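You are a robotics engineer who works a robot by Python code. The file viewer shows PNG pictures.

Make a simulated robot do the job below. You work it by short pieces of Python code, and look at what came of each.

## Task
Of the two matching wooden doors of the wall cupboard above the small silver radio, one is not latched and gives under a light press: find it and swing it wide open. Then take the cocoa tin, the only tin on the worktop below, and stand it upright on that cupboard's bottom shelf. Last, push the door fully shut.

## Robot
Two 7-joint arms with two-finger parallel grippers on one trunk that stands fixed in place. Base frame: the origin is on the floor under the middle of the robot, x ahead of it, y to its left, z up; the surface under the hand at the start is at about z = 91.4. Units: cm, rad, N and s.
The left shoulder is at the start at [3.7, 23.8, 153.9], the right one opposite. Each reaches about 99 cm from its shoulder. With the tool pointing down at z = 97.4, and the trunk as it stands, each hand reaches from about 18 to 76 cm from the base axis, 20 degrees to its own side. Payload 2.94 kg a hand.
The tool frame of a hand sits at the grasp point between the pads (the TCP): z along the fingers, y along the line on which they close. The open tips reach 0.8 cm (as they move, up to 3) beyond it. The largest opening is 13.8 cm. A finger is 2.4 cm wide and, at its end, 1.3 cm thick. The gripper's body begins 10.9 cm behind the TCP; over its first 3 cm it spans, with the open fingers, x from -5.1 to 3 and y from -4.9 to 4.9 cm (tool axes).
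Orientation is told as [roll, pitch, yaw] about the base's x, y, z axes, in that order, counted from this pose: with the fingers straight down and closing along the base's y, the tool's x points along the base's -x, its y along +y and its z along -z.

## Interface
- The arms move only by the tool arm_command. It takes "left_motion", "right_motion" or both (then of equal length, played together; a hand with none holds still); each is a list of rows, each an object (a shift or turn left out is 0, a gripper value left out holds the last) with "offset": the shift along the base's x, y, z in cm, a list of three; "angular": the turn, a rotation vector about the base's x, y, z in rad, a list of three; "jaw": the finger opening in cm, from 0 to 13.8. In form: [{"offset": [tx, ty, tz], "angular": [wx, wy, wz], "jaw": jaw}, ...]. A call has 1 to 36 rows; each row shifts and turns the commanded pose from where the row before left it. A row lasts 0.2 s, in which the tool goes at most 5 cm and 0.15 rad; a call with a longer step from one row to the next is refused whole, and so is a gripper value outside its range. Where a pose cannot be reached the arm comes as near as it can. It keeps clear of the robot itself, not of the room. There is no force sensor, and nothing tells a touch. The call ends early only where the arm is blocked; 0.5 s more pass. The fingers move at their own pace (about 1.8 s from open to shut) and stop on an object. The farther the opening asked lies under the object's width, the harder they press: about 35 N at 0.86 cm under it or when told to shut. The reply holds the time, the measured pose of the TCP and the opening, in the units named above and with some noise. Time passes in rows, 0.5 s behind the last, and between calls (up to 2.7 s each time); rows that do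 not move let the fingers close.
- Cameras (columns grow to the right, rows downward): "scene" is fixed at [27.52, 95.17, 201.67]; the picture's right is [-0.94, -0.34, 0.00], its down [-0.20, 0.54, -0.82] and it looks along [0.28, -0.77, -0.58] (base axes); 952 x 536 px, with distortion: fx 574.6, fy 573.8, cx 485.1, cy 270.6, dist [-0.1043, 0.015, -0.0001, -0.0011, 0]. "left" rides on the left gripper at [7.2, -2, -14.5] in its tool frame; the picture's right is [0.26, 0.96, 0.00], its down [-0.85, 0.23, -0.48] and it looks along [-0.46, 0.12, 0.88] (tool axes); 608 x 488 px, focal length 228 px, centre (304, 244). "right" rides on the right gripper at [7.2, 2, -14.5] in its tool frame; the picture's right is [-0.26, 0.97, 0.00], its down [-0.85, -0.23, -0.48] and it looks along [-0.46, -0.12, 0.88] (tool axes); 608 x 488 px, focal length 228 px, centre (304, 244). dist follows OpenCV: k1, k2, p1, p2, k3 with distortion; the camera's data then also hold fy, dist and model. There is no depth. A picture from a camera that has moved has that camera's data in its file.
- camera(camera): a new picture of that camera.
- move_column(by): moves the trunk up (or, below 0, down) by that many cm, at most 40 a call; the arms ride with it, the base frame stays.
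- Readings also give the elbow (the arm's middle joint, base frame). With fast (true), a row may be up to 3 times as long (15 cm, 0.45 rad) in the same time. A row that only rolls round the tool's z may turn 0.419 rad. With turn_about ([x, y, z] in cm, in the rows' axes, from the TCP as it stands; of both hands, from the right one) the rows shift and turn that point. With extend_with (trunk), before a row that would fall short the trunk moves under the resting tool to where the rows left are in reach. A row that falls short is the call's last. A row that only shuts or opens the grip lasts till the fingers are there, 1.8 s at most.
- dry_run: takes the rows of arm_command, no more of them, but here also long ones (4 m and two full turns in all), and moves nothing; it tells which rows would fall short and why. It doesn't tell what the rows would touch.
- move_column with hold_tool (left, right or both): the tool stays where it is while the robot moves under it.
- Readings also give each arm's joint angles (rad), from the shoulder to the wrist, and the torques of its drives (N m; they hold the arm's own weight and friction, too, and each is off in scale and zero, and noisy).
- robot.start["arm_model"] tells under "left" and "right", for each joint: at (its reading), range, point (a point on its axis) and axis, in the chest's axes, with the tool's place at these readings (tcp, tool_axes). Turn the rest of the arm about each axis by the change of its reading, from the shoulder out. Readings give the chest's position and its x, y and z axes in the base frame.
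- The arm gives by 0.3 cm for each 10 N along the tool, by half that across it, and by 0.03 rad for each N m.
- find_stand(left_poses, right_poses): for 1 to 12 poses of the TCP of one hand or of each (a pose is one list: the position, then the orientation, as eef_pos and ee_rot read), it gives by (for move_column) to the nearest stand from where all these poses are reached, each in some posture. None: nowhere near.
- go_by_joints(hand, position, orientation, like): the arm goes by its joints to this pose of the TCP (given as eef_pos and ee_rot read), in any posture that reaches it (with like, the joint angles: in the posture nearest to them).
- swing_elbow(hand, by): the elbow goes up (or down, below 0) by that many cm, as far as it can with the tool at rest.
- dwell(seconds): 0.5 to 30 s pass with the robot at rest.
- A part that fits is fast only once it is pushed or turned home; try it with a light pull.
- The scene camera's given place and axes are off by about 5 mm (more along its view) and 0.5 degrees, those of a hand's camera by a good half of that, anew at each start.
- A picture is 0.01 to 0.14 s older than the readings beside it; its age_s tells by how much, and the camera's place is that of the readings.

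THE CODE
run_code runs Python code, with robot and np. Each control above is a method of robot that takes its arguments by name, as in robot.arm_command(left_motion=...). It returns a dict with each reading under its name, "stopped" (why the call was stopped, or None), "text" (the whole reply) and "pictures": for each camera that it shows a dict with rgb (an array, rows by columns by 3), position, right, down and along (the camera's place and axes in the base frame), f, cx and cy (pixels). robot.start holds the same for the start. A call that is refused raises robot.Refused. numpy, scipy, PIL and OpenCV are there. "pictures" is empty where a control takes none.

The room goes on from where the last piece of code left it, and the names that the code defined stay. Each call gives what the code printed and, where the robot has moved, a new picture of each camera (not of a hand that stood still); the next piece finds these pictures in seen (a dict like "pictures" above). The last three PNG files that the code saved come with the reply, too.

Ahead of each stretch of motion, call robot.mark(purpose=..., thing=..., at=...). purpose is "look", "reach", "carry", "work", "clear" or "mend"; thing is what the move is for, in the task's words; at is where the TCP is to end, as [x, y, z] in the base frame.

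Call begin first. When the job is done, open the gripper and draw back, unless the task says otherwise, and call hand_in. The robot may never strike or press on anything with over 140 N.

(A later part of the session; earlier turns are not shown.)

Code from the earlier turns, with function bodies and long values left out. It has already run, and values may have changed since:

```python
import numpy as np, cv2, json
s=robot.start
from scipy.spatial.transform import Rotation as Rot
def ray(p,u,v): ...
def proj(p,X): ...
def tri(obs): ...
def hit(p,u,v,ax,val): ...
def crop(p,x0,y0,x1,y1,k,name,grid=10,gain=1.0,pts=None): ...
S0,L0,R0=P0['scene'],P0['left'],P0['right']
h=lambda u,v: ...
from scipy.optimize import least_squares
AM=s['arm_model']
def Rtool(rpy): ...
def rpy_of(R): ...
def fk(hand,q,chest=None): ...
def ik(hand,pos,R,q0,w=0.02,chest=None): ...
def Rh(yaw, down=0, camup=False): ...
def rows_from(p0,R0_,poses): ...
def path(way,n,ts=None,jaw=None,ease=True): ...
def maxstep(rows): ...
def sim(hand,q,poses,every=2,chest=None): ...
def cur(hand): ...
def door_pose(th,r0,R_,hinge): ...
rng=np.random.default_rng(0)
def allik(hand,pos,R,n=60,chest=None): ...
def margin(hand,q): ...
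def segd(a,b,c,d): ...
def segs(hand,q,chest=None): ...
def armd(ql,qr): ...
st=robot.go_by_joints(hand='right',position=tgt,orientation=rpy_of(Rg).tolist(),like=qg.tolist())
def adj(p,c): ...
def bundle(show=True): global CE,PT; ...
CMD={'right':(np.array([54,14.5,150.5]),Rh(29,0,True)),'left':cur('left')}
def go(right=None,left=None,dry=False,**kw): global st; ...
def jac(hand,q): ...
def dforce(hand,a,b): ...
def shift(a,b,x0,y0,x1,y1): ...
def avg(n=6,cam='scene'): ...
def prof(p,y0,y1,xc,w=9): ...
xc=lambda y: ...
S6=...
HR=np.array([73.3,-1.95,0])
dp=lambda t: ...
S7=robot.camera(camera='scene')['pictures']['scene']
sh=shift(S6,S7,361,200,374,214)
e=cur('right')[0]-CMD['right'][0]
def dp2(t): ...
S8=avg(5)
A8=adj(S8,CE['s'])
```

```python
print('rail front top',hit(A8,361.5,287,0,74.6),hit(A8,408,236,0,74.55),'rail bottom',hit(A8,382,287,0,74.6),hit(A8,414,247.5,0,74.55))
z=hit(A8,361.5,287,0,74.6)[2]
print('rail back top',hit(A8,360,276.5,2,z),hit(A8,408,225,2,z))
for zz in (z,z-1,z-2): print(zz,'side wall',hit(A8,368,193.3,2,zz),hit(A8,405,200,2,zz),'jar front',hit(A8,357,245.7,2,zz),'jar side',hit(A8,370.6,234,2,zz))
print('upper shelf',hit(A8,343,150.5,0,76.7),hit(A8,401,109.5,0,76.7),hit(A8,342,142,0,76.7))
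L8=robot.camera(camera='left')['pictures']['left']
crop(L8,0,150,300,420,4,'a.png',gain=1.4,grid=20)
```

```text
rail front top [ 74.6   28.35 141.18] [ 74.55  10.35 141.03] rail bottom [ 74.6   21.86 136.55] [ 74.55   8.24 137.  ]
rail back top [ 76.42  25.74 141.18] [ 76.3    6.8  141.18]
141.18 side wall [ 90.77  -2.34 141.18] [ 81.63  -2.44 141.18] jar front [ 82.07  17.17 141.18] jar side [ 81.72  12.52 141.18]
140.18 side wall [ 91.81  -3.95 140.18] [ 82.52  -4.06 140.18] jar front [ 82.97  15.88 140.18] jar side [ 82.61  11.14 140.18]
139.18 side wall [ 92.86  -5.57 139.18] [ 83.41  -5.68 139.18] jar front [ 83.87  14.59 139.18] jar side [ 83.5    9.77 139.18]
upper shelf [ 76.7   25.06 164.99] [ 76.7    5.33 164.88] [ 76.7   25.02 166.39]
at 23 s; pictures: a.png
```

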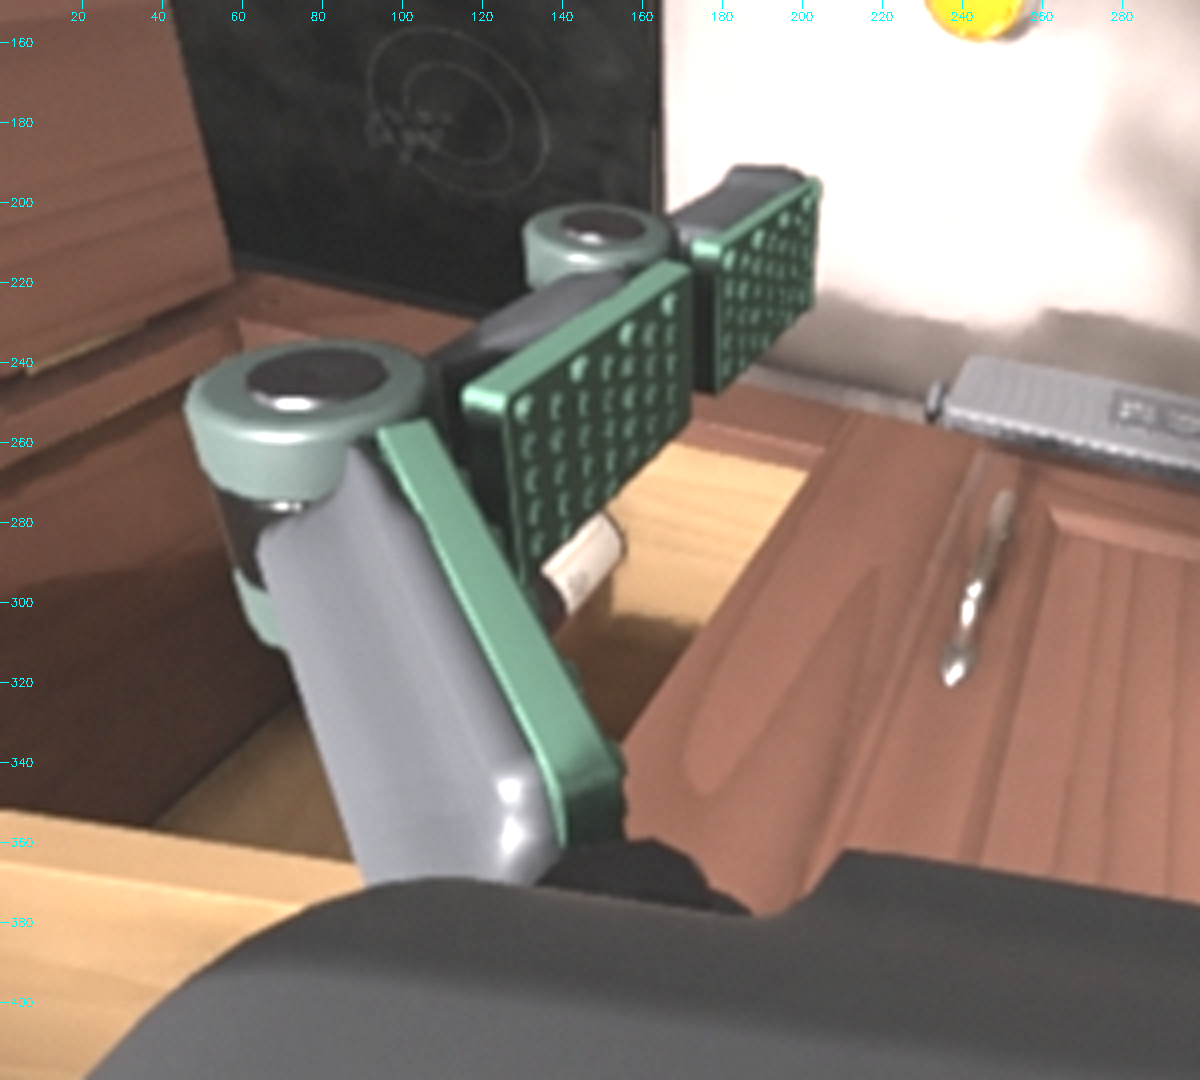

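```python
qL=np.array(st['left_joint angles']);qR=np.array(st['right_joint angles'])
print('jar top',hit(A8,353.5,193.5,1,13.8), 'lid low',hit(A8,353.5,207.5,1,16))
def report(qa,qb,n=11,pr=True):
    pa=fk('left',qa)[0];pb=fk('left',qb)[0];dev=0;mx=0;mn=999;dd=99
    for t in np.linspace(0,1,n):
        q=qa+(qb-qa)*t;p,R,pts=fk('left',q);dev=max(dev,segd(p,p,pa,pb));mx=max(mx,p[0]);mn=min(mn,p[2])
        for a,b in segs('left',q).values(): 
            for zz in np.arange(140,215,8): dd=min(dd,segd(a,b,np.array([41.4,-1.6,zz]),np.array([73,-1.6,zz])))
        if pr: print('  ',round(t,1),p.round(0),R[:,2].round(2),'elb',pts[3].round(0),'wr',pts[5].round(0))
    return dict(dev=round(dev,1),maxx=round(mx,1),minz=round(mn,1),door=round(dd,1))
for cu in (True,False):
  for nm,ps in (('look',([54,28,146],Rh(-15,15,cu))),('pre',([48,28,106],Rh(-25,18,cu)))):
    sol=[q for q in allik('left',*ps,n=50) if margin('left',q)>0.1]
    sol.sort(key=lambda q:np.abs(q-qL).sum())
    print(cu,nm)
    for q in sol[::max(1,len(sol)//6)]: print('  ',q.round(2),fk('left',q)[2][3].round(0),report(qL,q,9,False))
```

```text
jar top [ 83.54  13.8  150.53] lid low [ 82.46  16.   148.89]
True look
   [ 0.42  0.25  0.58  2.39 -2.4   1.64 -0.19] [ 21.  35. 119.] {'dev': np.float64(33.0), 'maxx': np.float64(54.0), 'minz': np.float64(146.0), 'door': np.float64(21.6)}
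   [ 0.26  0.85  0.32  2.36 -2.26  1.22  0.32] [ 14.  53. 128.] {'dev': np.float64(40.1), 'maxx': np.float64(54.0), 'minz': np.float64(146.0), 'door': np.float64(21.6)}
   [ 0.22  1.17  0.2   2.35 -2.26  1.    0.59] [ 11.  59. 138.] {'dev': np.float64(44.6), 'maxx': np.float64(54.0), 'minz': np.float64(146.0), 'door': np.float64(21.6)}
   [-0.59  2.08  0.26  2.4  -0.34 -0.62 -0.9 ] [  8.  58. 167.] {'dev': np.float64(64.9), 'maxx': np.float64(54.0), 'minz': np.float64(146.0), 'door': np.float64(21.6)}
   [-0.58  2.09  0.24  2.4  -0.35 -0.62 -0.89] [  8.  58. 167.] {'dev': np.float64(64.8), 'maxx': np.float64(54.0), 'minz': np.float64(146.0), 'door': np.float64(21.6)}
   [-0.51  2.12  0.17  2.39 -0.38 -0.62 -0.83] [  8.  57. 168.] {'dev': np.float64(64.9), 'maxx': np.float64(54.0), 'minz': np.float64(146.0), 'door': np.float64(21.6)}
   [-0.42  2.17  0.06  2.39 -0.44 -0.62 -0.72] [  9.  56. 170.] {'dev': np.float64(65.2), 'maxx': np.float64(54.0), 'minz': np.float64(146.0), 'door': np.float64(21.6)}
   [-0.41  2.19  0.04  2.38 -0.46 -0.62 -0.7 ] [  9.  56. 170.] {'dev': np.float64(65.3), 'maxx': np.float64(54.1), 'minz': np.float64(146.0), 'door': np.float64(21.6)}
True pre
   [-0.38  0.34 -0.08  2.1   0.91 -0.52  2.51] [-10.  37. 117.] {'dev': np.float64(34.3), 'maxx': np.float64(63.3), 'minz': np.float64(106.0), 'door': np.float64(21.6)}
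   [-0.02  1.16 -0.72  2.11  2.37  0.36  1.69] [  4.  59. 134.] {'dev': np.float64(38.6), 'maxx': np.float64(68.2), 'minz': np.float64(106.0), 'door': np.float64(21.6)}
   [-0.29 -0.06  0.4   1.76 -1.84  0.93 -1.43] [ -6.  24. 114.] {'dev': np.float64(23.9), 'maxx': np.float64(56.4), 'minz': np.float64(106.0), 'door': np.float64(21.4)}
   [-0.33  0.1   0.25  1.75 -1.74  0.77 -1.38] [ -8.  29. 114.] {'dev': np.float64(25.6), 'maxx': np.float64(57.3), 'minz': np.float64(106.0), 'door': np.float64(21.6)}
   [-0.32  0.7  -0.41  1.84 -0.61  0.02 -2.04] [ -7.  48. 122.] {'dev': np.float64(34.5), 'maxx': np.float64(62.2), 'minz': np.float64(106.0), 'door': np.float64(21.6)}
   [-0.32  0.71 -0.43  1.87 -0.42 -0.02 -2.23] [ -7.  48. 122.] {'dev': np.float64(34.9), 'maxx': np.float64(62.3), 'minz': np.float64(106.0), 'door': np.float64(21.6)}
   [ 0.66  1.27 -1.78  1.78 -1.39 -0.83 -0.47] [ 17.  58. 141.] {'dev': np.float64(54.8), 'maxx': np.float64(72.9), 'minz': np.float64(106.0), 'door': np.float64(7.8)}
False look
   [-0.59  2.08  0.26  2.4  -0.34 -0.62  2.24] [  8.  58. 167.] {'dev': np.float64(64.9), 'maxx': np.float64(54.0), 'minz': np.float64(146.0), 'door': np.float64(21.6)}
   [-0.46  2.14  0.11  2.39 -0.41 -0.62  2.36] [  8.  57. 169.] {'dev': np.float64(65.0), 'maxx': np.float64(54.0), 'minz': np.float64(146.0), 'door': np.float64(21.6)}
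   [-0.33  2.31 -0.07  2.37 -0.58 -0.64  2.66] [  9.  53. 174.] {'dev': np.float64(66.4), 'maxx': np.float64(54.7), 'minz': np.float64(146.0), 'door': np.float64(21.6)}
   [ 0.29  1.61 -0.04  2.37 -2.38  0.74 -2.09] [  9.  62. 153.] {'dev': np.float64(50.9), 'maxx': np.float64(54.0), 'minz': np.float64(146.0), 'door': np.float64(21.6)}
   [ 0.53  1.76 -0.33  2.4  -2.48  0.68 -1.86] [  8.  61. 159.] {'dev': np.float64(54.1), 'maxx': np.float64(54.0), 'minz': np.float64(146.0), 'door': np.float64(19.3)}
   [-0.89  2.03  1.01  2.36 -2.68  0.62 -1.54] [  8.  58. 166.] {'dev': np.float64(53.6), 'maxx': np.float64(54.0), 'minz': np.float64(146.0), 'door': np.float64(21.6)}
   [-0.81  2.04  0.92  2.36 -2.69  0.62 -1.51] [  8.  58. 166.] {'dev': np.float64(53.4), 'maxx': np.float64(54.0), 'minz': np.float64(146.0), 'door': np.float64(21.6)}
False pre
   [-0.33  0.09  0.25  1.75 -1.75  0.78  1.76] [ -8.  29. 114.] {'dev': np.float64(25.5), 'maxx': np.float64(57.3), 'minz': np.float64(106.0), 'door': np.float64(21.6)}
   [-0.32  0.68 -0.35  1.79 -0.93  0.09  1.41] [ -7.  47. 122.] {'dev': np.float64(33.6), 'maxx': np.float64(62.3), 'minz': np.float64(106.0), 'door': np.float64(21.6)}
   [-0.33  0.69 -0.43  1.96  0.01 -0.1   0.47] [ -7.  47. 122.] {'dev': np.float64(35.4), 'maxx': np.float64(62.6), 'minz': np.float64(106.0), 'door': np.float64(21.6)}
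   [-0.36  0.6  -0.32  2.05  0.53 -0.24 -0.12] [ -9.  45. 120.] {'dev': np.float64(35.6), 'maxx': np.float64(62.9), 'minz': np.float64(106.0), 'door': np.float64(21.6)}
   [ 1.07  1.17 -2.19  2.13  2.13  1.13 -0.77] [ 26.  55. 146.] {'dev': np.float64(42.9), 'maxx': np.float64(66.2), 'minz': np.float64(106.0), 'door': np.float64(7.7)}
   [ 0.02  1.15 -0.86  1.77 -1.71 -0.36  2.65] [  5.  58. 133.] {'dev': np.float64(43.0), 'maxx': np.float64(70.6), 'minz': np.float64(106.0), 'door': np.float64(21.6)}
   [ 0.6   1.27 -1.69  1.78 -1.42 -0.79  2.66] [ 16.  59. 140.] {'dev': np.float64(53.6), 'maxx': np.float64(72.8), 'minz': np.float64(106.0), 'door': np.float64(9.9)}
   [ 0.8   1.24 -1.97  1.78 -1.35 -0.92  2.7 ] [ 20.  57. 142.] {'dev': np.float64(57.3), 'maxx': np.float64(72.9), 'minz': np.float64(106.0), 'door': np.float64(3.5)}
at 23 s; pictures: none, as the robot has not moved
```

```python
CMD['left']=(np.array([49.84,43.68,168.75]),Rtool([0,0,0]))
TIN=np.array([55.1,25.0,100.3])
def dry_left(way_list):
    poses=[]
    for w in way_list: poses+=w
    d=robot.dry_run(left_motion=rows_from(*CMD['left'],poses));return d['text']
def simq(hand,q,poses):
    q=np.array(q,float);Q=[];E=[]
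    for ps in poses:
        q,e=ik(hand,np.array(ps[0],float),ps[1],q);Q.append(q);E.append(e)
    return np.array(Q),np.array(E)
for cu in (False,True):
  for yaw in (-60,-30,0,25):
    Rg=Rh(yaw,20,cu);pre=TIN-Rg[:,2]*10+[0,0,2]
    a=path([CMD['left'],(pre,Rg)],20,ease=False)+[(TIN,Rg)]
    b=path([(TIN,Rg),([56,22,125],Rh(yaw/2,20,cu)),([62,16,152],Rh(0,20,cu)),([82,15,152],Rh(0,20,cu))],14,ease=False)
    Q,E=simq('left',qL,a+b)
    print(cu,yaw,'sim err',E[:21].max().round(2),E[21:].max().round(2),Q[20].round(2),Q[-1].round(2));print('    ',dry_left([a,b])[:260])
```

```text
False -60 sim err 0.32 0.79 [ 1.16 -0.02  2.57  1.42  2.55  1.93  0.34] [ 2.29 -0.4   2.57  1.68  2.66  0.64  1.56]
     left hand would fall short: row 18, 19, 20, 21, 23, 24, 25, 26, 27, 28, 29, 30, 31, 32, 33, 34, 35 (row 18: joint 3, 6 at its end (1 is at the shoulder); short by 3.1 cm and 0.087 rad; another posture of the arm reaches the last pose; with extend_with the robo
False -30 sim err 0.7 0.85 [ 1.21 -0.14  2.57  1.61  2.86  1.82  0.59] [ 2.29 -0.4   2.57  1.68  2.66  0.64  1.56]
     left hand would fall short: row 16, 17, 18, 19, 20, 21, 22, 23, 24, 25, 26, 27, 28, 29, 30, 31, 32, 33, 34, 35 (row 16: joint 3, 6 at its end (1 is at the shoulder); short by 1.0 cm and 0.035 rad; another posture of the arm reaches the last pose; with extend_w
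False 0 sim err 1.86 1.69 [ 1.42 -0.26  2.57  1.82  2.86  1.45  1.01] [ 2.29 -0.4   2.57  1.68  2.66  0.64  1.56]
     left hand would fall short: row 9, 10, 11, 12, 13, 14, 15, 16, 17, 18, 19, 20, 21, 22, 23, 24, 25, 26, 27, 28, 29, 30, 31, 32, 33, 34, 35 (row 9: joint 4 at its end (1 is at the shoulder); short by 0.7 cm and 0.017 rad; another posture of the arm reaches the l
False 25 sim err 2.57 2.09 [ 1.55 -0.4   2.57  1.7   2.86  0.69  1.59] [ 2.29 -0.4   2.57  1.68  2.66  0.64  1.56]
     left hand would fall short: row 9, 10, 11, 12, 13, 14, 15, 16, 17, 18, 19, 20, 21, 22, 23, 24, 25, 26, 27, 28, 29, 30, 31, 32, 33, 34, 35 (row 9: joint 2, 4 at its end (1 is at the shoulder); short by 1.2 cm and 0.035 rad; another posture of the arm reaches th
True -60 sim err 1.24 4.33 [ 1.2  -0.01  2.57  1.6   2.4   2.01  3.  ] [2.97 1.1  2.57 2.51 1.95 1.07 3.  ]
     left hand would fall short: row 18, 19, 20, 21, 22, 23, 24, 25, 26, 27, 28, 29, 30, 31, 32, 33, 34, 35 (row 18: joint 3, 6, 7 at its end (1 is at the shoulder); short by 2.2 cm and 0.087 rad; another posture of the arm reaches the last pose; with extend_with t
True -30 sim err 2.12 4.33 [ 1.06 -0.11  2.57  1.56  2.86  2.01  3.  ] [2.97 1.1  2.57 2.51 1.95 1.07 3.  ]
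     left hand would fall short: row 16, 17, 18, 19, 20, 21, 22, 23, 24, 25, 26, 27, 28, 29, 30, 31, 32, 33, 34, 35 (row 16: joint 3, 6 at its end (1 is at the shoulder); short by 3.2 cm and 0.14 rad; another posture of the arm reaches the last pose; with extend_wi
True 0 sim err 3.31 4.33 [ 1.08 -0.06  2.57  1.62  2.86  2.01  3.  ] [2.97 1.1  2.57 2.51 1.95 1.07 3.  ]
     left hand would fall short: row 14, 15, 16, 17, 18, 19, 20, 21, 22, 23, 24, 25, 26, 27, 28, 29, 30, 31, 32, 33, 34, 35 (row 14: joint 3, 4, 6 at its end (1 is at the shoulder); short by 3.5 cm and 0.157 rad; another posture of the arm reaches the last pose; wi
True 25 sim err 1.78 1.02 [ 1.33 -0.4   2.57  1.71  0.62 -1.11  0.95] [ 2.39 -0.26  2.56  1.42 -0.98 -0.49  1.95]
     left hand would fall short: row 9, 10, 11, 12, 13, 14, 15, 16, 17, 18, 19, 20, 21, 22, 23, 24, 25, 26, 27, 28, 29, 30, 31, 32, 33, 34, 35 (row 9: joint 2, 3 at its end (1 is at the shoulder); short by 1.8 cm and 0.07 rad; another posture of the arm reaches the
at 23 s; pictures: scene
```

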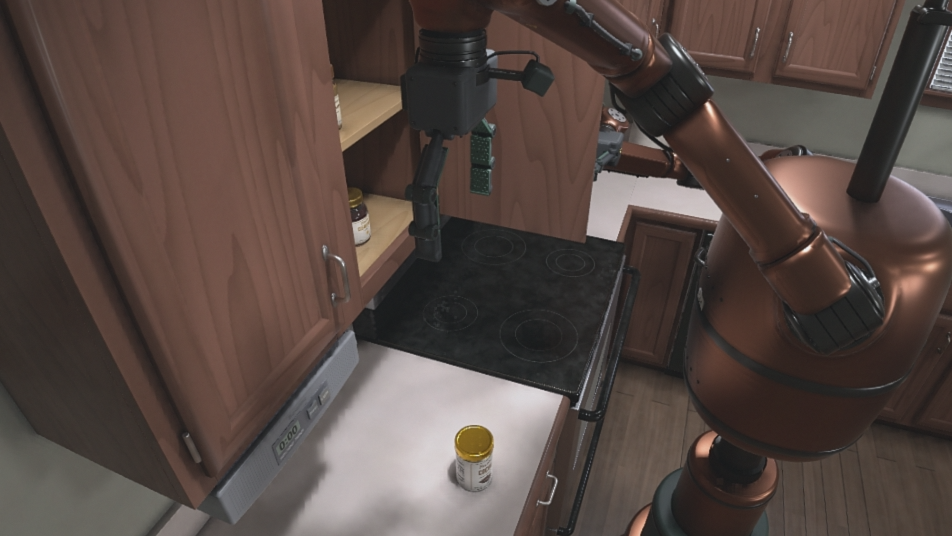

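```python
import time
# fast FK
def mkfk(hand):
    m=AM[hand];ax=np.array(m['axis']);ax/=np.linalg.norm(ax,axis=1)[:,None];pt=np.array(m['point']);at=np.array(m['at']);tcp=np.array(m['tcp']);TA=np.array(m['tool_axes']).T;c=np.array(s['chest position'])
    def f(Q):
        Q=np.atleast_2d(Q);n=len(Q);R=np.tile(np.eye(3),(n,1,1));t=np.zeros((n,3));P=[]
        for i in range(7):
            P.append(R@pt[i]+t)
            Ri=Rot.from_rotvec(ax[i]*(Q[:,i]-at[i])[:,None]).as_matrix()
            t=np.einsum('nij,nj->ni',R,pt[i]-Ri@pt[i])+t;R=R@Ri
        return R@tcp+t+c,R@TA,np.stack(P,1)+c
    return f
FL=mkfk('left')
T=np.linspace(0,1,21)[:,None]
def ev(qb):
    p,R,P=FL(qL+(qb-qL)*T);a,b=p[0],p[-1];u=np.clip((p-a)@(b-a)/((b-a)@(b-a)),0,1)
    dev=np.linalg.norm(p-(a+u[:,None]*(b-a)),axis=1).max()
    tips=np.concatenate([p+R[:,:,2]*1+R[:,:,1]*9,p+R[:,:,2]*1-R[:,:,1]*9])
    return dev,tips[:,0].max(),np.linalg.norm(np.diff(p,axis=0),axis=1).sum(),p,R,P
res=[];t0=time.time()
rg=np.array(AM['left']['range'])
Q=rng.uniform([-0.5,-0.1,-1.2,1.2,-2.6,-1.6,-2.8],[1.0,1.2,1.0,2.3,2.6,1.6,2.8],(1500000,7))
p,R,P=FL(Q)
pitch=-np.degrees(np.arcsin(R[:,2,2]));yaw=np.degrees(np.arctan2(R[:,1,2],R[:,0,2]))
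ok=(p[:,0]>42)&(p[:,0]<60)&(p[:,1]>22)&(p[:,1]<62)&(p[:,2]>106)&(p[:,2]<150)&(pitch>5)&(pitch<55)&(yaw>-65)&(yaw<30)&(abs(R[:,2,1])<0.35)&(P[:,3,1]>30)
print(ok.sum())
for i in np.where(ok)[0][:6000]:
    dev,mx,L,pp,RR,PP=ev(Q[i])
    if dev<19 and mx<66: res.append((L+np.linalg.norm(p[i]-TIN),dev,mx,i))
res.sort()
for cu in (1,-1):
  k=0
  for L,dev,mx,i in res:
    if np.sign(R[i,2,0])==cu:
        print('up' if cu>0 else 'down',round(L),round(dev,1),round(mx,1),p[i].round(0),'yaw',round(yaw[i]),'pitch',round(pitch[i]),Q[i].round(2),P[i,3].round(0));k+=1
        if k>12: break
```

```text
6440
at 23 s; pictures: none, as the robot has not moved
```

```python
res=[]
for i in np.where(ok)[0]:
    dev,mx,L,pp,RR,PP=ev(Q[i]);res.append((dev,L+np.linalg.norm(p[i]-TIN),mx,i))
res.sort()
for cu in (1,-1):
  k=0
  for dev,L,mx,i in res:
    if np.sign(R[i,2,0])==cu:
        print('up' if cu>0 else 'down',round(L),round(dev,1),round(mx,1),p[i].round(0),'yaw',round(yaw[i]),'pitch',round(pitch[i]),Q[i].round(2),P[i,3].round(0));k+=1
        if k>8: break
report(qL,np.array([-0.33,0.09,0.25,1.75,-1.75,0.78,1.76]))
report(qL,np.array([-0.38,0.34,-0.08,2.1,0.91,-0.52,2.51]))
```

```text
up 108 21.6 69.5 [ 58.  25. 123.] yaw 28 pitch 7 [ 0.09  0.26 -0.41  2.22  2.27  1.27  1.25] [  8.  33. 114.]
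up 127 22.9 68.7 [ 56.  28. 113.] yaw -63 pitch 9 [ 0.2   0.28  0.43  1.21 -1.56  1.53 -1.86] [ 13.  36. 116.]
up 103 23.4 75.3 [ 59.  26. 110.] yaw 29 pitch 21 [ 0.04  0.19 -0.3   2.01  2.43  1.16  0.75] [  6.  31. 114.]
up 127 23.5 63.7 [ 48.  22. 110.] yaw -63 pitch 15 [ 0.    0.14  0.41  1.51 -1.7   1.51 -1.79] [  5.  32. 114.]
up 122 23.5 60.6 [ 45.  33. 107.] yaw -48 pitch 16 [-0.09  0.09  0.66  1.5  -1.71  1.51 -1.54] [  1.  30. 113.]
up 124 23.9 59.1 [ 45.  43. 110.] yaw -37 pitch 15 [-0.06  0.13  0.84  1.49 -1.7   1.5  -1.44] [  2.  32. 114.]
up 138 24.2 65.3 [ 53.  57. 108.] yaw -7 pitch 7 [ 0.05  0.16  0.86  1.24 -1.53  0.98 -1.68] [  6.  33. 114.]
up 138 24.7 70.8 [ 60.  29. 114.] yaw -40 pitch 16 [ 0.1   0.17  0.44  1.51 -1.8   1.16 -1.51] [  9.  33. 114.]
up 134 24.8 68.2 [ 58.  46. 113.] yaw -24 pitch 8 [ 0.12  0.18  0.76  1.31 -1.64  1.16 -1.59] [  9.  34. 115.]
down 134 21.9 74.2 [ 59.  24. 107.] yaw 16 pitch 6 [ 0.35  0.67 -1.01  1.87  2.29  1.33 -1.23] [ 17.  45. 122.]
down 118 22.0 70.9 [ 58.  24. 119.] yaw 23 pitch 9 [ 0.17  0.46 -0.56  2.16  2.4   1.34 -2.09] [ 11.  40. 117.]
down 137 22.1 73.4 [ 60.  24. 111.] yaw 19 pitch 7 [ 0.46  0.73 -1.04  1.96  2.44  1.46 -1.44] [ 20.  47. 125.]
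down 133 23.5 67.3 [ 58.  22. 122.] yaw -59 pitch 13 [ 0.27  0.12  0.53  1.54 -1.83  1.55  1.55] [ 15.  30. 116.]
down 142 23.7 68.3 [ 56.  48. 106.] yaw -22 pitch 27 [ 0.18  0.1   0.96  1.4  -2.14  1.33  1.59] [ 11.  31. 114.]
down 130 24.0 65.9 [ 50.  25. 107.] yaw -57 pitch 11 [-0.03  0.26  0.28  1.34 -1.46  1.31  1.23] [  4.  35. 114.]
down 120 24.3 57.6 [ 46.  34. 113.] yaw -47 pitch 11 [-0.07  0.09  0.69  1.59 -1.64  1.53  1.56] [  2.  30. 113.]
down 132 24.4 64.5 [ 51.  37. 107.] yaw -51 pitch 28 [ 0.08  0.24  0.66  1.41 -1.93  1.58  1.28] [  8.  36. 115.]
down 146 25.1 61.0 [ 48.  54. 106.] yaw -6 pitch 26 [-0.07  0.1   0.9   1.58 -2.    1.11  1.78] [  1.  31. 113.]
   0.0 [ 50.  44. 169.] [ 0.  0. -1.] elb [ 32.  18. 178.] wr [ 50.  44. 195.]
   0.1 [ 43.  53. 162.] [-0.44  0.22 -0.87] elb [ 37.  19. 170.] wr [ 54.  48. 184.]
   0.2 [ 34.  59. 161.] [-0.81  0.29 -0.5 ] elb [ 41.  22. 161.] wr [ 55.  52. 174.]
   0.3 [ 29.  59. 165.] [-0.98  0.21  0.01] elb [ 42.  24. 151.] wr [ 54.  54. 165.]
   0.4 [ 30.  56. 171.] [-0.86  0.03  0.51] elb [ 40.  26. 141.] wr [ 52.  55. 158.]
   0.5 [ 37.  50. 172.] [-0.51 -0.19  0.84] elb [ 36.  28. 132.] wr [ 50.  55. 150.]
   0.6 [ 46.  44. 167.] [-0.04 -0.38  0.93] elb [ 30.  30. 125.] wr [ 47.  53. 143.]
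   0.7 [ 55.  38. 156.] [ 0.41 -0.49  0.77] elb [ 22.  30. 119.] wr [ 44.  51. 136.]
   0.8 [ 58.  34. 140.] [ 0.73 -0.53  0.44] elb [ 12.  31. 115.] wr [ 40.  47. 128.]
   0.9 [ 56.  31. 122.] [ 0.87 -0.49  0.05] elb [  2.  30. 113.] wr [ 34.  43. 121.]
   1.0 [ 48.  28. 106.] [ 0.86 -0.41 -0.32] elb [ -8.  29. 114.] wr [ 26.  38. 114.]
   0.0 [ 50.  44. 169.] [ 0.  0. -1.] elb [ 32.  18. 178.] wr [ 50.  44. 195.]
   0.1 [ 47.  57. 162.] [-0.18  0.32 -0.93] elb [ 37.  20. 170.] wr [ 52.  49. 186.]
   0.2 [ 42.  68. 160.] [-0.41  0.59 -0.7 ] elb [ 41.  23. 161.] wr [ 53.  53. 178.]
   0.3 [ 38.  74. 164.] [-0.58  0.76 -0.3 ] elb [ 42.  27. 152.] wr [ 53.  54. 171.]
   0.4 [ 38.  75. 169.] [-0.57  0.8   0.18] elb [ 40.  30. 142.] wr [ 52.  55. 164.]
   0.5 [ 43.  73. 172.] [-0.35  0.72  0.6 ] elb [ 36.  32. 133.] wr [ 52.  54. 157.]
   0.6 [ 52.  66. 170.] [0.04 0.54 0.84] elb [ 29.  35. 126.] wr [ 51.  52. 148.]
   0.7 [ 60.  58. 160.] [0.49 0.32 0.81] elb [ 21.  36. 120.] wr [ 48.  50. 139.]
   0.8 [ 65.  49. 144.] [0.84 0.07 0.54] elb [ 11.  37. 116.] wr [ 43.  47. 130.]
   0.9 [ 61.  39. 124.] [ 0.98 -0.17  0.12] elb [  1.  37. 115.] wr [ 36.  43. 121.]
   1.0 [ 48.  28. 106.] [ 0.86 -0.4  -0.31] elb [-10.  37. 117.] wr [ 26.  38. 114.]
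at 23 s; pictures: none, as the robot has not moved
```

```python
from scipy.optimize import minimize
def cost(qb,wdev=17):
    dev,mx,L,p,R,P=ev(qb);Re=R[-1];pe=p[-1]
    pitch=-np.degrees(np.arcsin(Re[2,2]));yaw=np.degrees(np.arctan2(Re[1,2],Re[0,2]))
    rot=sum(Rot.from_matrix(R[1:]@R[:-1].transpose(0,2,1)).magnitude())+Rot.from_matrix(Re@Rh(15,18,True).T).magnitude()
    pre=np.array([47,23,106.])
    m=np.minimum(qb-rg[:,0],rg[:,1]-qb)
    Qs=qL+(qb-qL)*T
    elbr=np.linalg.norm(P[:,3,:2],axis=1).min()
    return L+np.linalg.norm(pe-pre)+15*rot+3*max(0,dev-wdev)**2+2*max(0,mx-63)**2+300*np.sum(np.maximum(0,0.3-m)**2)+2*max(0,113-pe[2])**2+2*max(0,32-elbr)**2+1*max(0,P[-1,3,2]-130)**2
best=[]
for k in range(6):
    q0=np.array([0.09,0.26,-0.2,2.2,2.2,1.2,1.2])+rng.normal(0,.25,7)
    r=minimize(cost,q0,method='Powell',options=dict(maxfev=2500));best.append((r.fun,r.x))
best.sort(key=lambda a:a[0])
for f,q in best:
    dev,mx,L,p_,R_,P_=ev(q);Re=R_[-1]
    print(round(f),q.round(2),round(dev,1),round(mx,1),round(L),p_[-1].round(0),'z',Re[:,2].round(2),'x',Re[:,0].round(2),P_[-1,3].round(0))
report(qL,best[0][1])
```

```text
121 [ 0.96 -0.15  0.66  2.22  1.94  1.74  0.57] 5.6 61.5 28 [ 53.  49. 145.] z [ 0.28  0.75 -0.6 ] x [-0.39  0.66  0.64] [ 34.  16. 130.]
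121 [ 0.96 -0.15  0.66  2.22  1.94  1.74  0.57] 5.6 61.5 28 [ 53.  49. 145.] z [ 0.28  0.75 -0.6 ] x [-0.4   0.66  0.64] [ 34.  16. 130.]
121 [ 0.96 -0.15  0.66  2.22  1.95  1.74  0.63] 5.5 61.2 28 [ 53.  49. 145.] z [ 0.28  0.75 -0.61] x [-0.45  0.66  0.6 ] [ 34.  16. 130.]
121 [ 0.96 -0.15  0.69  2.22  1.98  1.74  0.56] 5.3 61.8 29 [ 54.  50. 145.] z [ 0.3   0.73 -0.62] x [-0.39  0.68  0.62] [ 34.  16. 130.]
121 [ 0.96 -0.15  0.62  2.22  1.91  1.74  0.56] 5.9 61.3 28 [ 53.  49. 146.] z [ 0.27  0.76 -0.59] x [-0.38  0.64  0.66] [ 34.  16. 130.]
122 [ 0.92 -0.15  0.57  2.22  1.9   1.74  0.55] 6.7 61.5 28 [ 53.  48. 146.] z [ 0.26  0.79 -0.56] x [-0.36  0.62  0.7 ] [ 33.  16. 129.]
   0.0 [ 50.  44. 169.] [ 0.  0. -1.] elb [ 32.  18. 178.] wr [ 50.  44. 195.]
   0.1 [ 51.  46. 165.] [-0.    0.05 -1.  ] elb [ 35.  17. 174.] wr [ 51.  45. 191.]
   0.2 [ 51.  48. 161.] [ 0.    0.12 -0.99] elb [ 37.  17. 169.] wr [ 51.  45. 187.]
   0.3 [ 52.  50. 158.] [ 0.01  0.2  -0.98] elb [ 39.  17. 164.] wr [ 51.  45. 184.]
   0.4 [ 52.  52. 156.] [ 0.01  0.3  -0.95] elb [ 40.  17. 159.] wr [ 51.  44. 180.]
   0.5 [ 52.  53. 154.] [ 0.03  0.4  -0.92] elb [ 41.  17. 154.] wr [ 51.  43. 177.]
   0.6 [ 52.  53. 152.] [ 0.05  0.5  -0.87] elb [ 41.  17. 149.] wr [ 51.  41. 174.]
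   0.7 [ 52.  53. 150.] [ 0.08  0.59 -0.81] elb [ 40.  17. 144.] wr [ 50.  38. 171.]
   0.8 [ 53.  53. 149.] [ 0.13  0.66 -0.74] elb [ 39.  17. 139.] wr [ 49.  36. 168.]
   0.9 [ 53.  51. 147.] [ 0.2   0.72 -0.67] elb [ 36.  16. 134.] wr [ 48.  33. 164.]
   1.0 [ 53.  49. 145.] [ 0.28  0.75 -0.6 ] elb [ 34.  16. 130.] wr [ 46.  30. 161.]
at 23 s; pictures: none, as the robot has not moved
```

```python
L8=avg(6,'left');AL=adj(L8,CE['l'])
for zz in (139.5,140,140.5,141,141.3):
    print(zz,'scene',hit(A8,368,193.3,2,zz)[:2],hit(A8,405,200,2,zz)[:2],'left',hit(AL,38,356,2,zz)[:2],hit(AL,73,327,2,zz)[:2])
print('opening corner',hit(AL,59,228.7,0,74.55),hit(AL,204,261.5,0,74.6), 'stile edge',hit(AL,155,336,0,74.6),hit(AL,190,283,0,74.6),hit(A8,347,190,0,74.6))
def circ(c,r,z,n=36): t=np.linspace(0,2*np.pi,n,endpoint=False);return np.stack([c[0]+r*np.cos(t),c[1]+r*np.sin(t),np.full(n,z)],1)
pts=np.r_[circ((83.6,13.7),2.8,140.8),circ((83.6,13.7),2.2,150.4)]
crop(AL,110,255,200,345,10,'a.png',gain=1.5,pts=pts)
crop(A8,335,170,405,260,10,'b.png',gain=1.3,pts=pts)
crop(AL,0,200,130,400,6,'c.png',gain=2.2)
```

```text
139.5 scene [92.52 -5.05] [83.13 -5.16] left [121.86 -16.98] [106.15  -4.79]
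140 scene [92.   -4.25] [82.68 -4.35] left [120.95 -16.31] [105.42  -4.25]
140.5 scene [91.48 -3.44] [82.23 -3.54] left [120.04 -15.63] [104.69  -3.72]
141 scene [90.96 -2.63] [81.79 -2.73] left [119.13 -14.95] [103.96  -3.18]
141.3 scene [90.65 -2.14] [81.52 -2.25] left [118.59 -14.54] [103.52  -2.86]
opening corner [ 74.55  -0.67 140.66] [ 74.6   28.15 141.07] stile edge [ 74.6   28.52 160.43] [ 74.6   28.31 148.45] [ 74.6   28.46 160.13]
at 23 s; pictures: a.png, b.png, c.png
```

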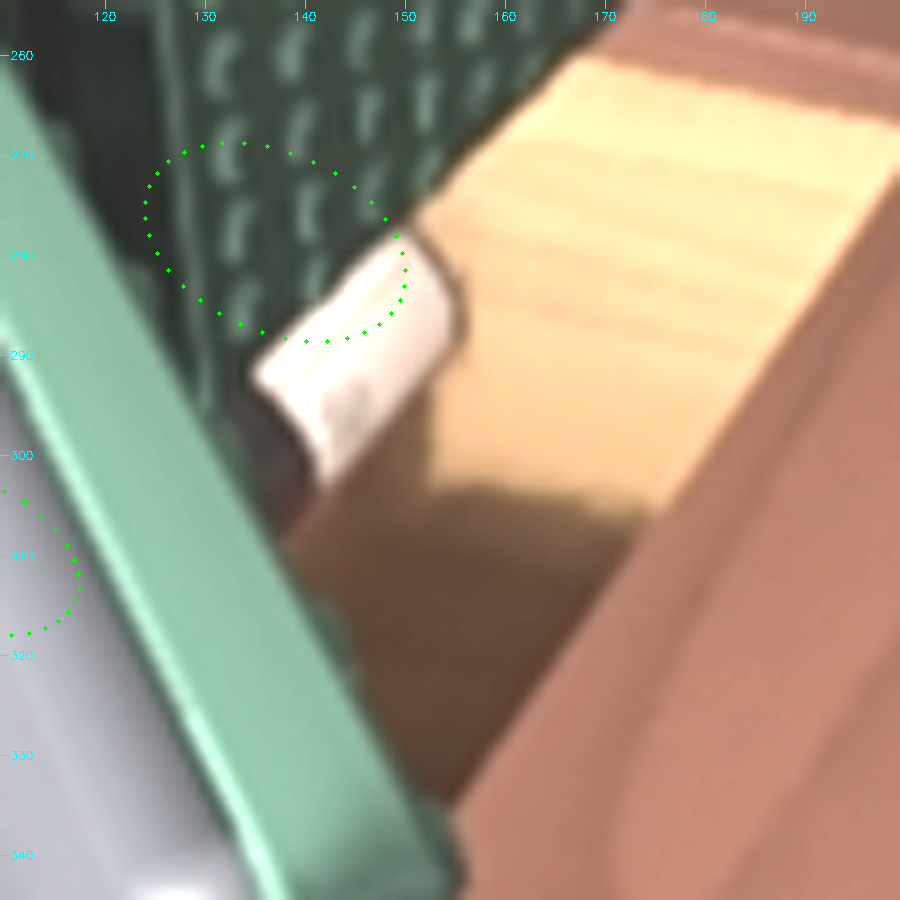

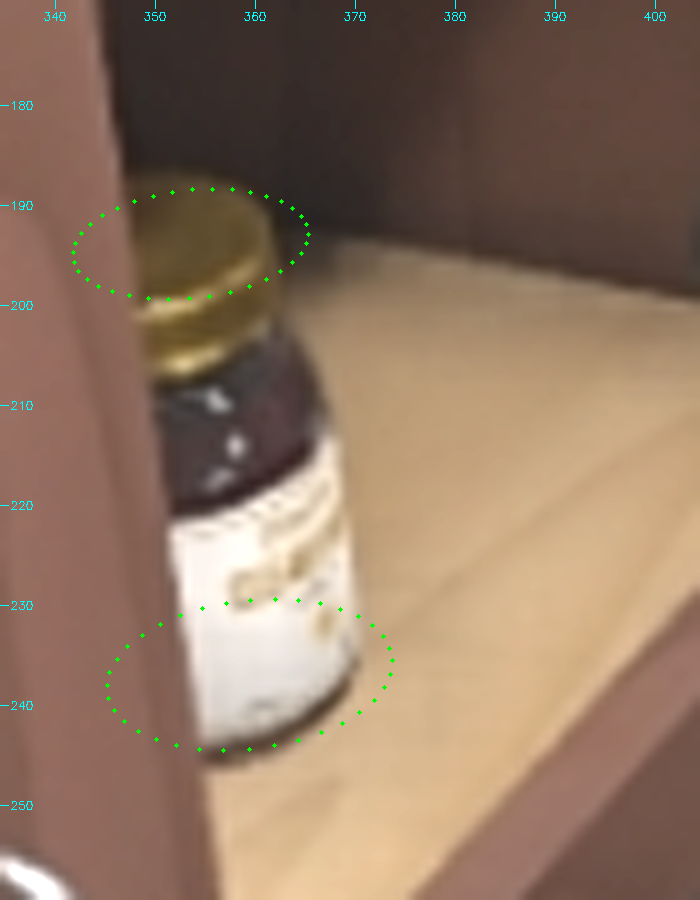

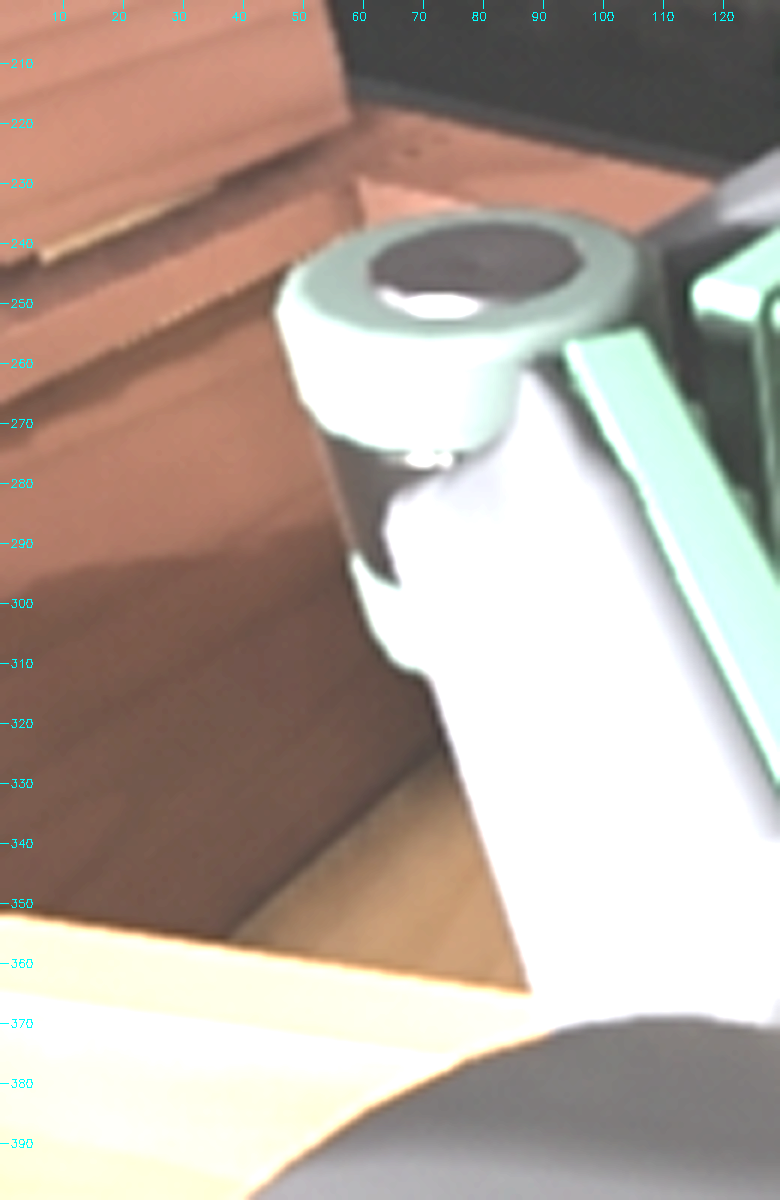

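```python
def dline(p,u,v,c):
    o,d=ray(p,u,v);d2=d[:2]/np.linalg.norm(d[:2]);w=np.array(c)-o[:2];return abs(w[0]*d2[1]-w[1]*d2[0])
def fj(x):
    c=x[:2];r=x[2];z=x[3];e=[]
    for p,pts in ((AL,[(150.5,277),(154,281),(156,285.5)]),(A8,[(356,246.2),(360,245.5),(364,243.8),(368,240.3)])):
        for u,v in pts:
            o,d=ray(p,u,v);X=o+d*(z-o[2])/d[2];e.append(np.linalg.norm(X[:2]-c)-r)
    for p,u,v in ((AL,152,293),(AL,142.3,303.7),(A8,368.6,217),(A8,370.3,232)): e.append(dline(p,u,v,c)-r)
    return np.r_[np.array(e)/0.1,(z-141)/0.4]
r=least_squares(fj,[84,15,2.8,141]);print(r.x.round(2),r.fun.round(1));JAR=r.x
print('lid top',hit(A8,351,193.3,1,JAR[1]))
pts=np.r_[circ(JAR[:2],JAR[2],JAR[3]),circ(JAR[:2],2.1,151)]
crop(A8,335,170,405,260,10,'b.png',gain=1.3,pts=pts)
crop(AL,110,255,200,345,10,'a.png',gain=1.5,pts=pts)
```

```text
[ 84.5   14.4    3.33 140.87] [-0.5 -0.2  0.9 -0.   0.7  0.3 -1.4 -0.  -0.6  0.6  0.2 -0.3]
lid top [ 83.68  14.4  150.85]
at 23 s; pictures: b.png, a.png
```

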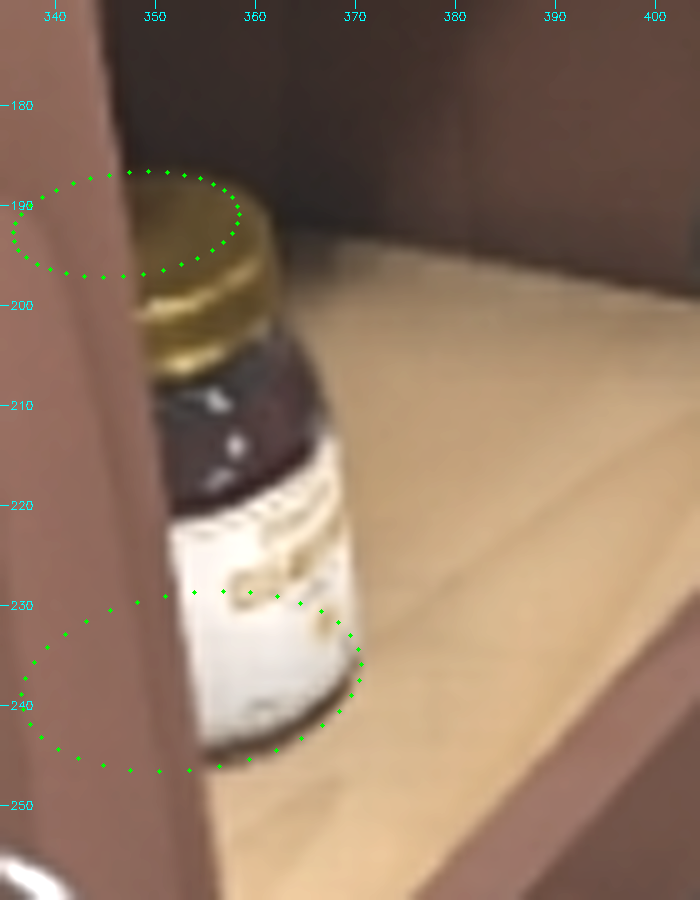

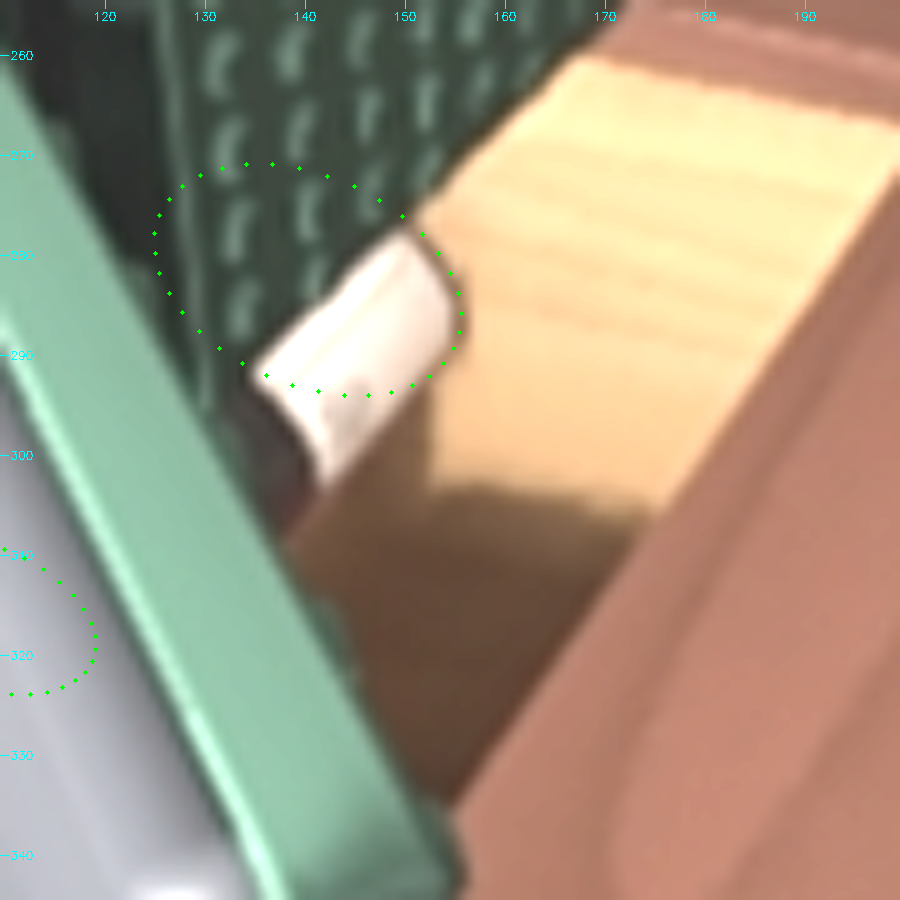

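```python
def toolframe(p,stt,hand):
    P=np.array(stt[hand+'_eef_pos']);R=Rtool(stt[hand+'_ee_rot']);q=dict(p)
    q['position']=R.T@(p['position']-P)
    for k in ('right','down','along'): q[k]=R.T@p[k]
    return q
TL=toolframe(adj(L0,CE['l']),s,'left')
for nm,uv in {'tip inner':(204,194),'tip outer':(183,191),'k1 c':(149.5,205),'k1 out':(130.5,209),'k2 c':(79,243),'k2 out':(46.5,250),'far tip in':(386,270),'far tip2':(399,246)}.items():
    print(nm,hit(TL,*uv,0,1.2 if 'tip' in nm else 1.45))
def cost2(qb,wdev=17):
    dev,mx,L,p,R,P=ev(qb);Re=R[-1];pe=p[-1]
    rot=sum(Rot.from_matrix(R[1:]@R[:-1].transpose(0,2,1)).magnitude())+Rot.from_matrix(Re@Rh(-20,15).T).magnitude()
    pre=np.array([46,28,106.])
    m=np.minimum(qb-rg[:,0],rg[:,1]-qb)
    elbr=np.linalg.norm(P[:,3,:2],axis=1).min()
    return L+np.linalg.norm(pe-pre)+15*rot+3*max(0,dev-wdev)**2+2*max(0,mx-64)**2+300*np.sum(np.maximum(0,0.3-m)**2)+2*max(0,113-pe[2])**2+2*max(0,33-elbr)**2+1*max(0,P[-1,3,2]-126)**2+200*max(0,qb[5]-Q6)**2
for Q6 in (1.5,0.8,0.3,-0.3):
    best=[]
    for k in range(3):
        q0=np.array([0.4,0.2,0.2,2.0,1.5,Q6,-0.5])+rng.normal(0,.2,7)
        r=minimize(cost2,q0,method='Powell',options=dict(maxfev=2000));best.append((r.fun,r.x))
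    best.sort(key=lambda a:a[0]);f,q=best[0]
    dev,mx,L,p_,R_,P_=ev(q);Re=R_[-1]
    print(Q6,round(f),q.round(2),'dev',round(dev,1),'mx',round(mx,1),round(L),p_[-1].round(0),'z',Re[:,2].round(2),'x',Re[:,0].round(2),P_[-1,3].round(0))
```

```text
tip inner [ 1.2  -7.04  0.54]
tip outer [ 1.2  -8.2   0.15]
k1 c [ 1.45 -8.25 -3.31]
k1 out [ 1.45 -8.61 -4.15]
k2 c [ 1.45 -8.29 -7.3 ]
k2 out [ 1.45 -8.7  -7.96]
far tip in [ 1.2   4.41 -3.8 ]
far tip2 [1.2  6.76 0.04]
1.5 111 [ 0.86 -0.17  1.1   2.    2.58  1.58  1.96] dev 5.8 mx 64.0 47 [ 61.  51. 127.] z [ 0.5   0.39 -0.77] x [-0.86  0.16 -0.48] [ 31.  17. 126.]
0.8 136 [ 0.85 -0.18  1.08  2.01  2.41  0.9   1.89] dev 3.9 mx 64.2 40 [ 60.  63. 139.] z [ 0.45  0.85 -0.26] x [-0.84  0.32 -0.43] [ 31.  17. 126.]
0.3 153 [ 0.86 -0.18  1.18  1.86  2.07  0.37  2.11] dev 4.2 mx 64.2 43 [ 60.  68. 140.] z [0.32 0.94 0.09] x [-0.88  0.33 -0.33] [ 31.  17. 126.]
-0.3 166 [ 0.89 -0.18  1.5   1.75  1.58 -0.26  2.7 ] dev 7.4 mx 64.1 51 [ 58.  71. 134.] z [0.41 0.84 0.34] x [-0.78  0.52 -0.35] [ 31.  17. 126.]
at 23 s; pictures: none, as the robot has not moved
```

```python
def pathinfo(Qs):
    p,R,P=FL(Qs)
    L=np.linalg.norm(np.diff(p,axis=0),axis=1).sum();rot=sum(Rot.from_matrix(R[1:]@R[:-1].transpose(0,2,1)).magnitude())
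    tips=np.concatenate([p+R[:,:,2]*1+R[:,:,1]*9,p+R[:,:,2]*1-R[:,:,1]*9])
    return L,rot,tips,p,R,P
out=[]
for gy in (-45,-30):
    Rg=Rh(gy,15);pre=TIN-Rg[:,2]*11+[0,0,3]
    sol=[q for q in allik('left',pre,Rg,n=40) if margin('left',q)>0.2 and q[5]<-0.2 and q[4]>0]
    sol.sort(key=lambda q:q[1])
    for q in sol[::max(1,len(sol)//4)]: print(gy,q.round(2),fk('left',q)[2][3].round(0))
    sol=[q for q in sol if fk('left',q)[2][3][1]>34]
    if not sol: continue
    qp=sol[0]
    def c3(qa):
        dev,mx,L1,p,R,P=ev(qa)
        L,rot,tips,p,R,P=pathinfo(np.r_[qL+(qa-qL)*T,qa+(qp-qa)*T[1:]])
        m=np.minimum(qa-rg[:,0],rg[:,1]-qa);elbr=np.linalg.norm(P[:,3,:2],axis=1).min()
        return L+15*rot+3*max(0,dev-15)**2+2*max(0,tips[:,0].max()-65)**2+300*np.sum(np.maximum(0,0.3-m)**2)+2*max(0,33-elbr)**2+max(0,P[20,3,2]-126)**2
    r=minimize(c3,np.array([0.7,0,0.8,2.0,2.0,1.0,1.0]),method='Powell',options=dict(maxfev=3000));qa=r.x
    Qs=np.r_[qL+(qa-qL)*T,qa+(qp-qa)*T[1:]];L,rot,tips,p,R,P=pathinfo(Qs)
    print('cost',r.fun,'L',L,'rot',rot,'qa',qa.round(2),'qp',qp.round(2))
    for i in range(0,41,4): print('  ',i,p[i].round(0),R[i,:,2].round(2),R[i,:,0].round(2),P[i,3].round(0))
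    Qt,E=simq('left',qa,[(p[i],R[i]) for i in range(21,41)]);print(Qt[::3].round(2),E.max())
    out.append((gy,qa,qp))
```

```text
-45 [-0.06  0.01  0.62  1.87  1.32 -1.49 -1.28] [  2.  27. 113.]
-45 [-0.25  0.47  0.19  1.87  1.67 -0.96 -1.24] [ -5.  42. 118.]
-45 [-0.27  0.64  0.06  1.86  1.82 -0.78 -1.28] [ -5.  47. 121.]
-45 [-0.24  0.89 -0.14  1.84  2.14 -0.56 -1.45] [ -3.  54. 127.]
-45 [-0.24  0.89 -0.15  1.84  2.16 -0.55 -1.45] [ -3.  54. 127.]
cost 187.96627247621055 L 101.24627269323636 rot 5.767809547670817 qa [0.3  0.11 0.01 1.75 1.15 1.59 0.12] qp [-0.25  0.47  0.19  1.87  1.67 -0.96 -1.24]
   0 [ 50.  44. 169.] [ 0.  0. -1.] [-1.  0. -0.] [ 32.  18. 178.]
   4 [ 47.  54. 161.] [-0.27  0.28 -0.92] [-0.96  0.02  0.29] [ 39.  20. 166.]
   8 [ 44.  60. 157.] [-0.54  0.53 -0.65] [-0.75  0.05  0.66] [ 42.  23. 151.]
   12 [ 44.  61. 154.] [-0.66  0.72 -0.23] [-0.3   0.03  0.95] [ 38.  26. 137.]
   16 [ 46.  58. 147.] [-0.52  0.83  0.2 ] [ 0.32 -0.03  0.95] [ 30.  28. 124.]
   20 [ 47.  51. 135.] [-0.16  0.87  0.46] [ 0.83 -0.13  0.54] [ 17.  28. 116.]
   24 [ 56.  53. 135.] [0.31 0.76 0.57] [ 0.92 -0.38 -0.  ] [ 13.  32. 115.]
   28 [ 63.  51. 130.] [0.72 0.48 0.49] [ 0.69 -0.5  -0.53] [  8.  35. 115.]
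   32 [ 64.  45. 122.] [0.96 0.09 0.27] [ 0.28 -0.41 -0.87] [  4.  37. 115.]
   36 [ 59.  38. 113.] [ 0.95 -0.32 -0.02] [-0.06 -0.14 -0.99] [ -0.  40. 116.]
   40 [ 48.  33. 106.] [ 0.68 -0.68 -0.26] [-0.18  0.18 -0.97] [ -5.  42. 118.]
[[ 0.27  0.15  0.    1.76  1.2   1.48  0.05]
 [ 0.18  0.26 -0.02  1.78  1.33  1.16 -0.17]
 [ 0.1   0.39 -0.05  1.79  1.48  0.85 -0.39]
 [ 0.02  0.54 -0.11  1.81  1.63  0.57 -0.59]
 [-0.04  0.71 -0.2   1.83  1.7   0.34 -0.69]
 [-0.07  0.95 -0.46  1.85  1.41  0.27 -0.43]
 [ 0.07  1.24 -0.94  1.85  1.    0.44 -0.07]] 0.00029318687402467
-30 [-0.41  0.34  0.08  2.08  1.33 -0.66 -1.  ] [-11.  37. 117.]
-30 [-0.4   0.69 -0.19  2.08  1.35 -0.26 -0.82] [-10.  48. 123.]
cost 175.0582378942608 L 92.06611034377936 rot 5.5276021950236185 qa [ 0.81 -0.07  0.32  1.56  1.02  1.61  0.34] qp [-0.41  0.34  0.08  2.08  1.33 -0.66 -1.  ]
   0 [ 50.  44. 169.] [ 0.  0. -1.] [-1.  0. -0.] [ 32.  18. 178.]
   4 [ 49.  51. 163.] [-0.21  0.28 -0.94] [-0.97  0.08  0.24] [ 38.  18. 169.]
   8 [ 48.  55. 160.] [-0.42  0.52 -0.74] [-0.81  0.15  0.57] [ 41.  19. 158.]
   12 [ 49.  56. 157.] [-0.55  0.72 -0.43] [-0.47  0.16  0.87] [ 41.  19. 146.]
   16 [ 51.  53. 153.] [-0.52  0.85 -0.09] [0.   0.11 0.99] [ 38.  19. 135.]
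   20 [ 54.  48. 147.] [-0.35  0.91  0.2 ] [0.5  0.01 0.86] [ 31.  19. 126.]
   24 [ 58.  53. 146.] [0.   0.86 0.51] [ 0.84 -0.28  0.46] [ 25.  24. 120.]
   28 [ 62.  52. 141.] [0.44 0.64 0.63] [ 0.87 -0.47 -0.13] [ 17.  28. 116.]
   32 [ 64.  47. 132.] [0.82 0.3  0.49] [ 0.58 -0.46 -0.68] [  8.  32. 114.]
   36 [ 59.  39. 119.] [ 0.98 -0.1   0.15] [ 0.12 -0.22 -0.97] [ -1.  35. 114.]
   40 [ 46.  30. 106.] [ 0.84 -0.48 -0.26] [-0.22  0.13 -0.97] [-11.  37. 117.]
[[ 0.75 -0.05  0.31  1.58  1.03  1.5   0.27]
 [ 0.57  0.    0.28  1.66  1.07  1.15  0.07]
 [ 0.39  0.06  0.25  1.74  1.11  0.8  -0.12]
 [ 0.21  0.1   0.23  1.81  1.12  0.45 -0.3 ]
 [ 0.03  0.16  0.18  1.88  1.06  0.12 -0.4 ]
 [-0.18  0.35  0.01  1.95  1.02 -0.06 -0.44]
 [-0.34  0.69 -0.24  2.04  1.08 -0.09 -0.51]] 0.00014132279043474737
at 23 s; pictures: none, as the robot has not moved
```

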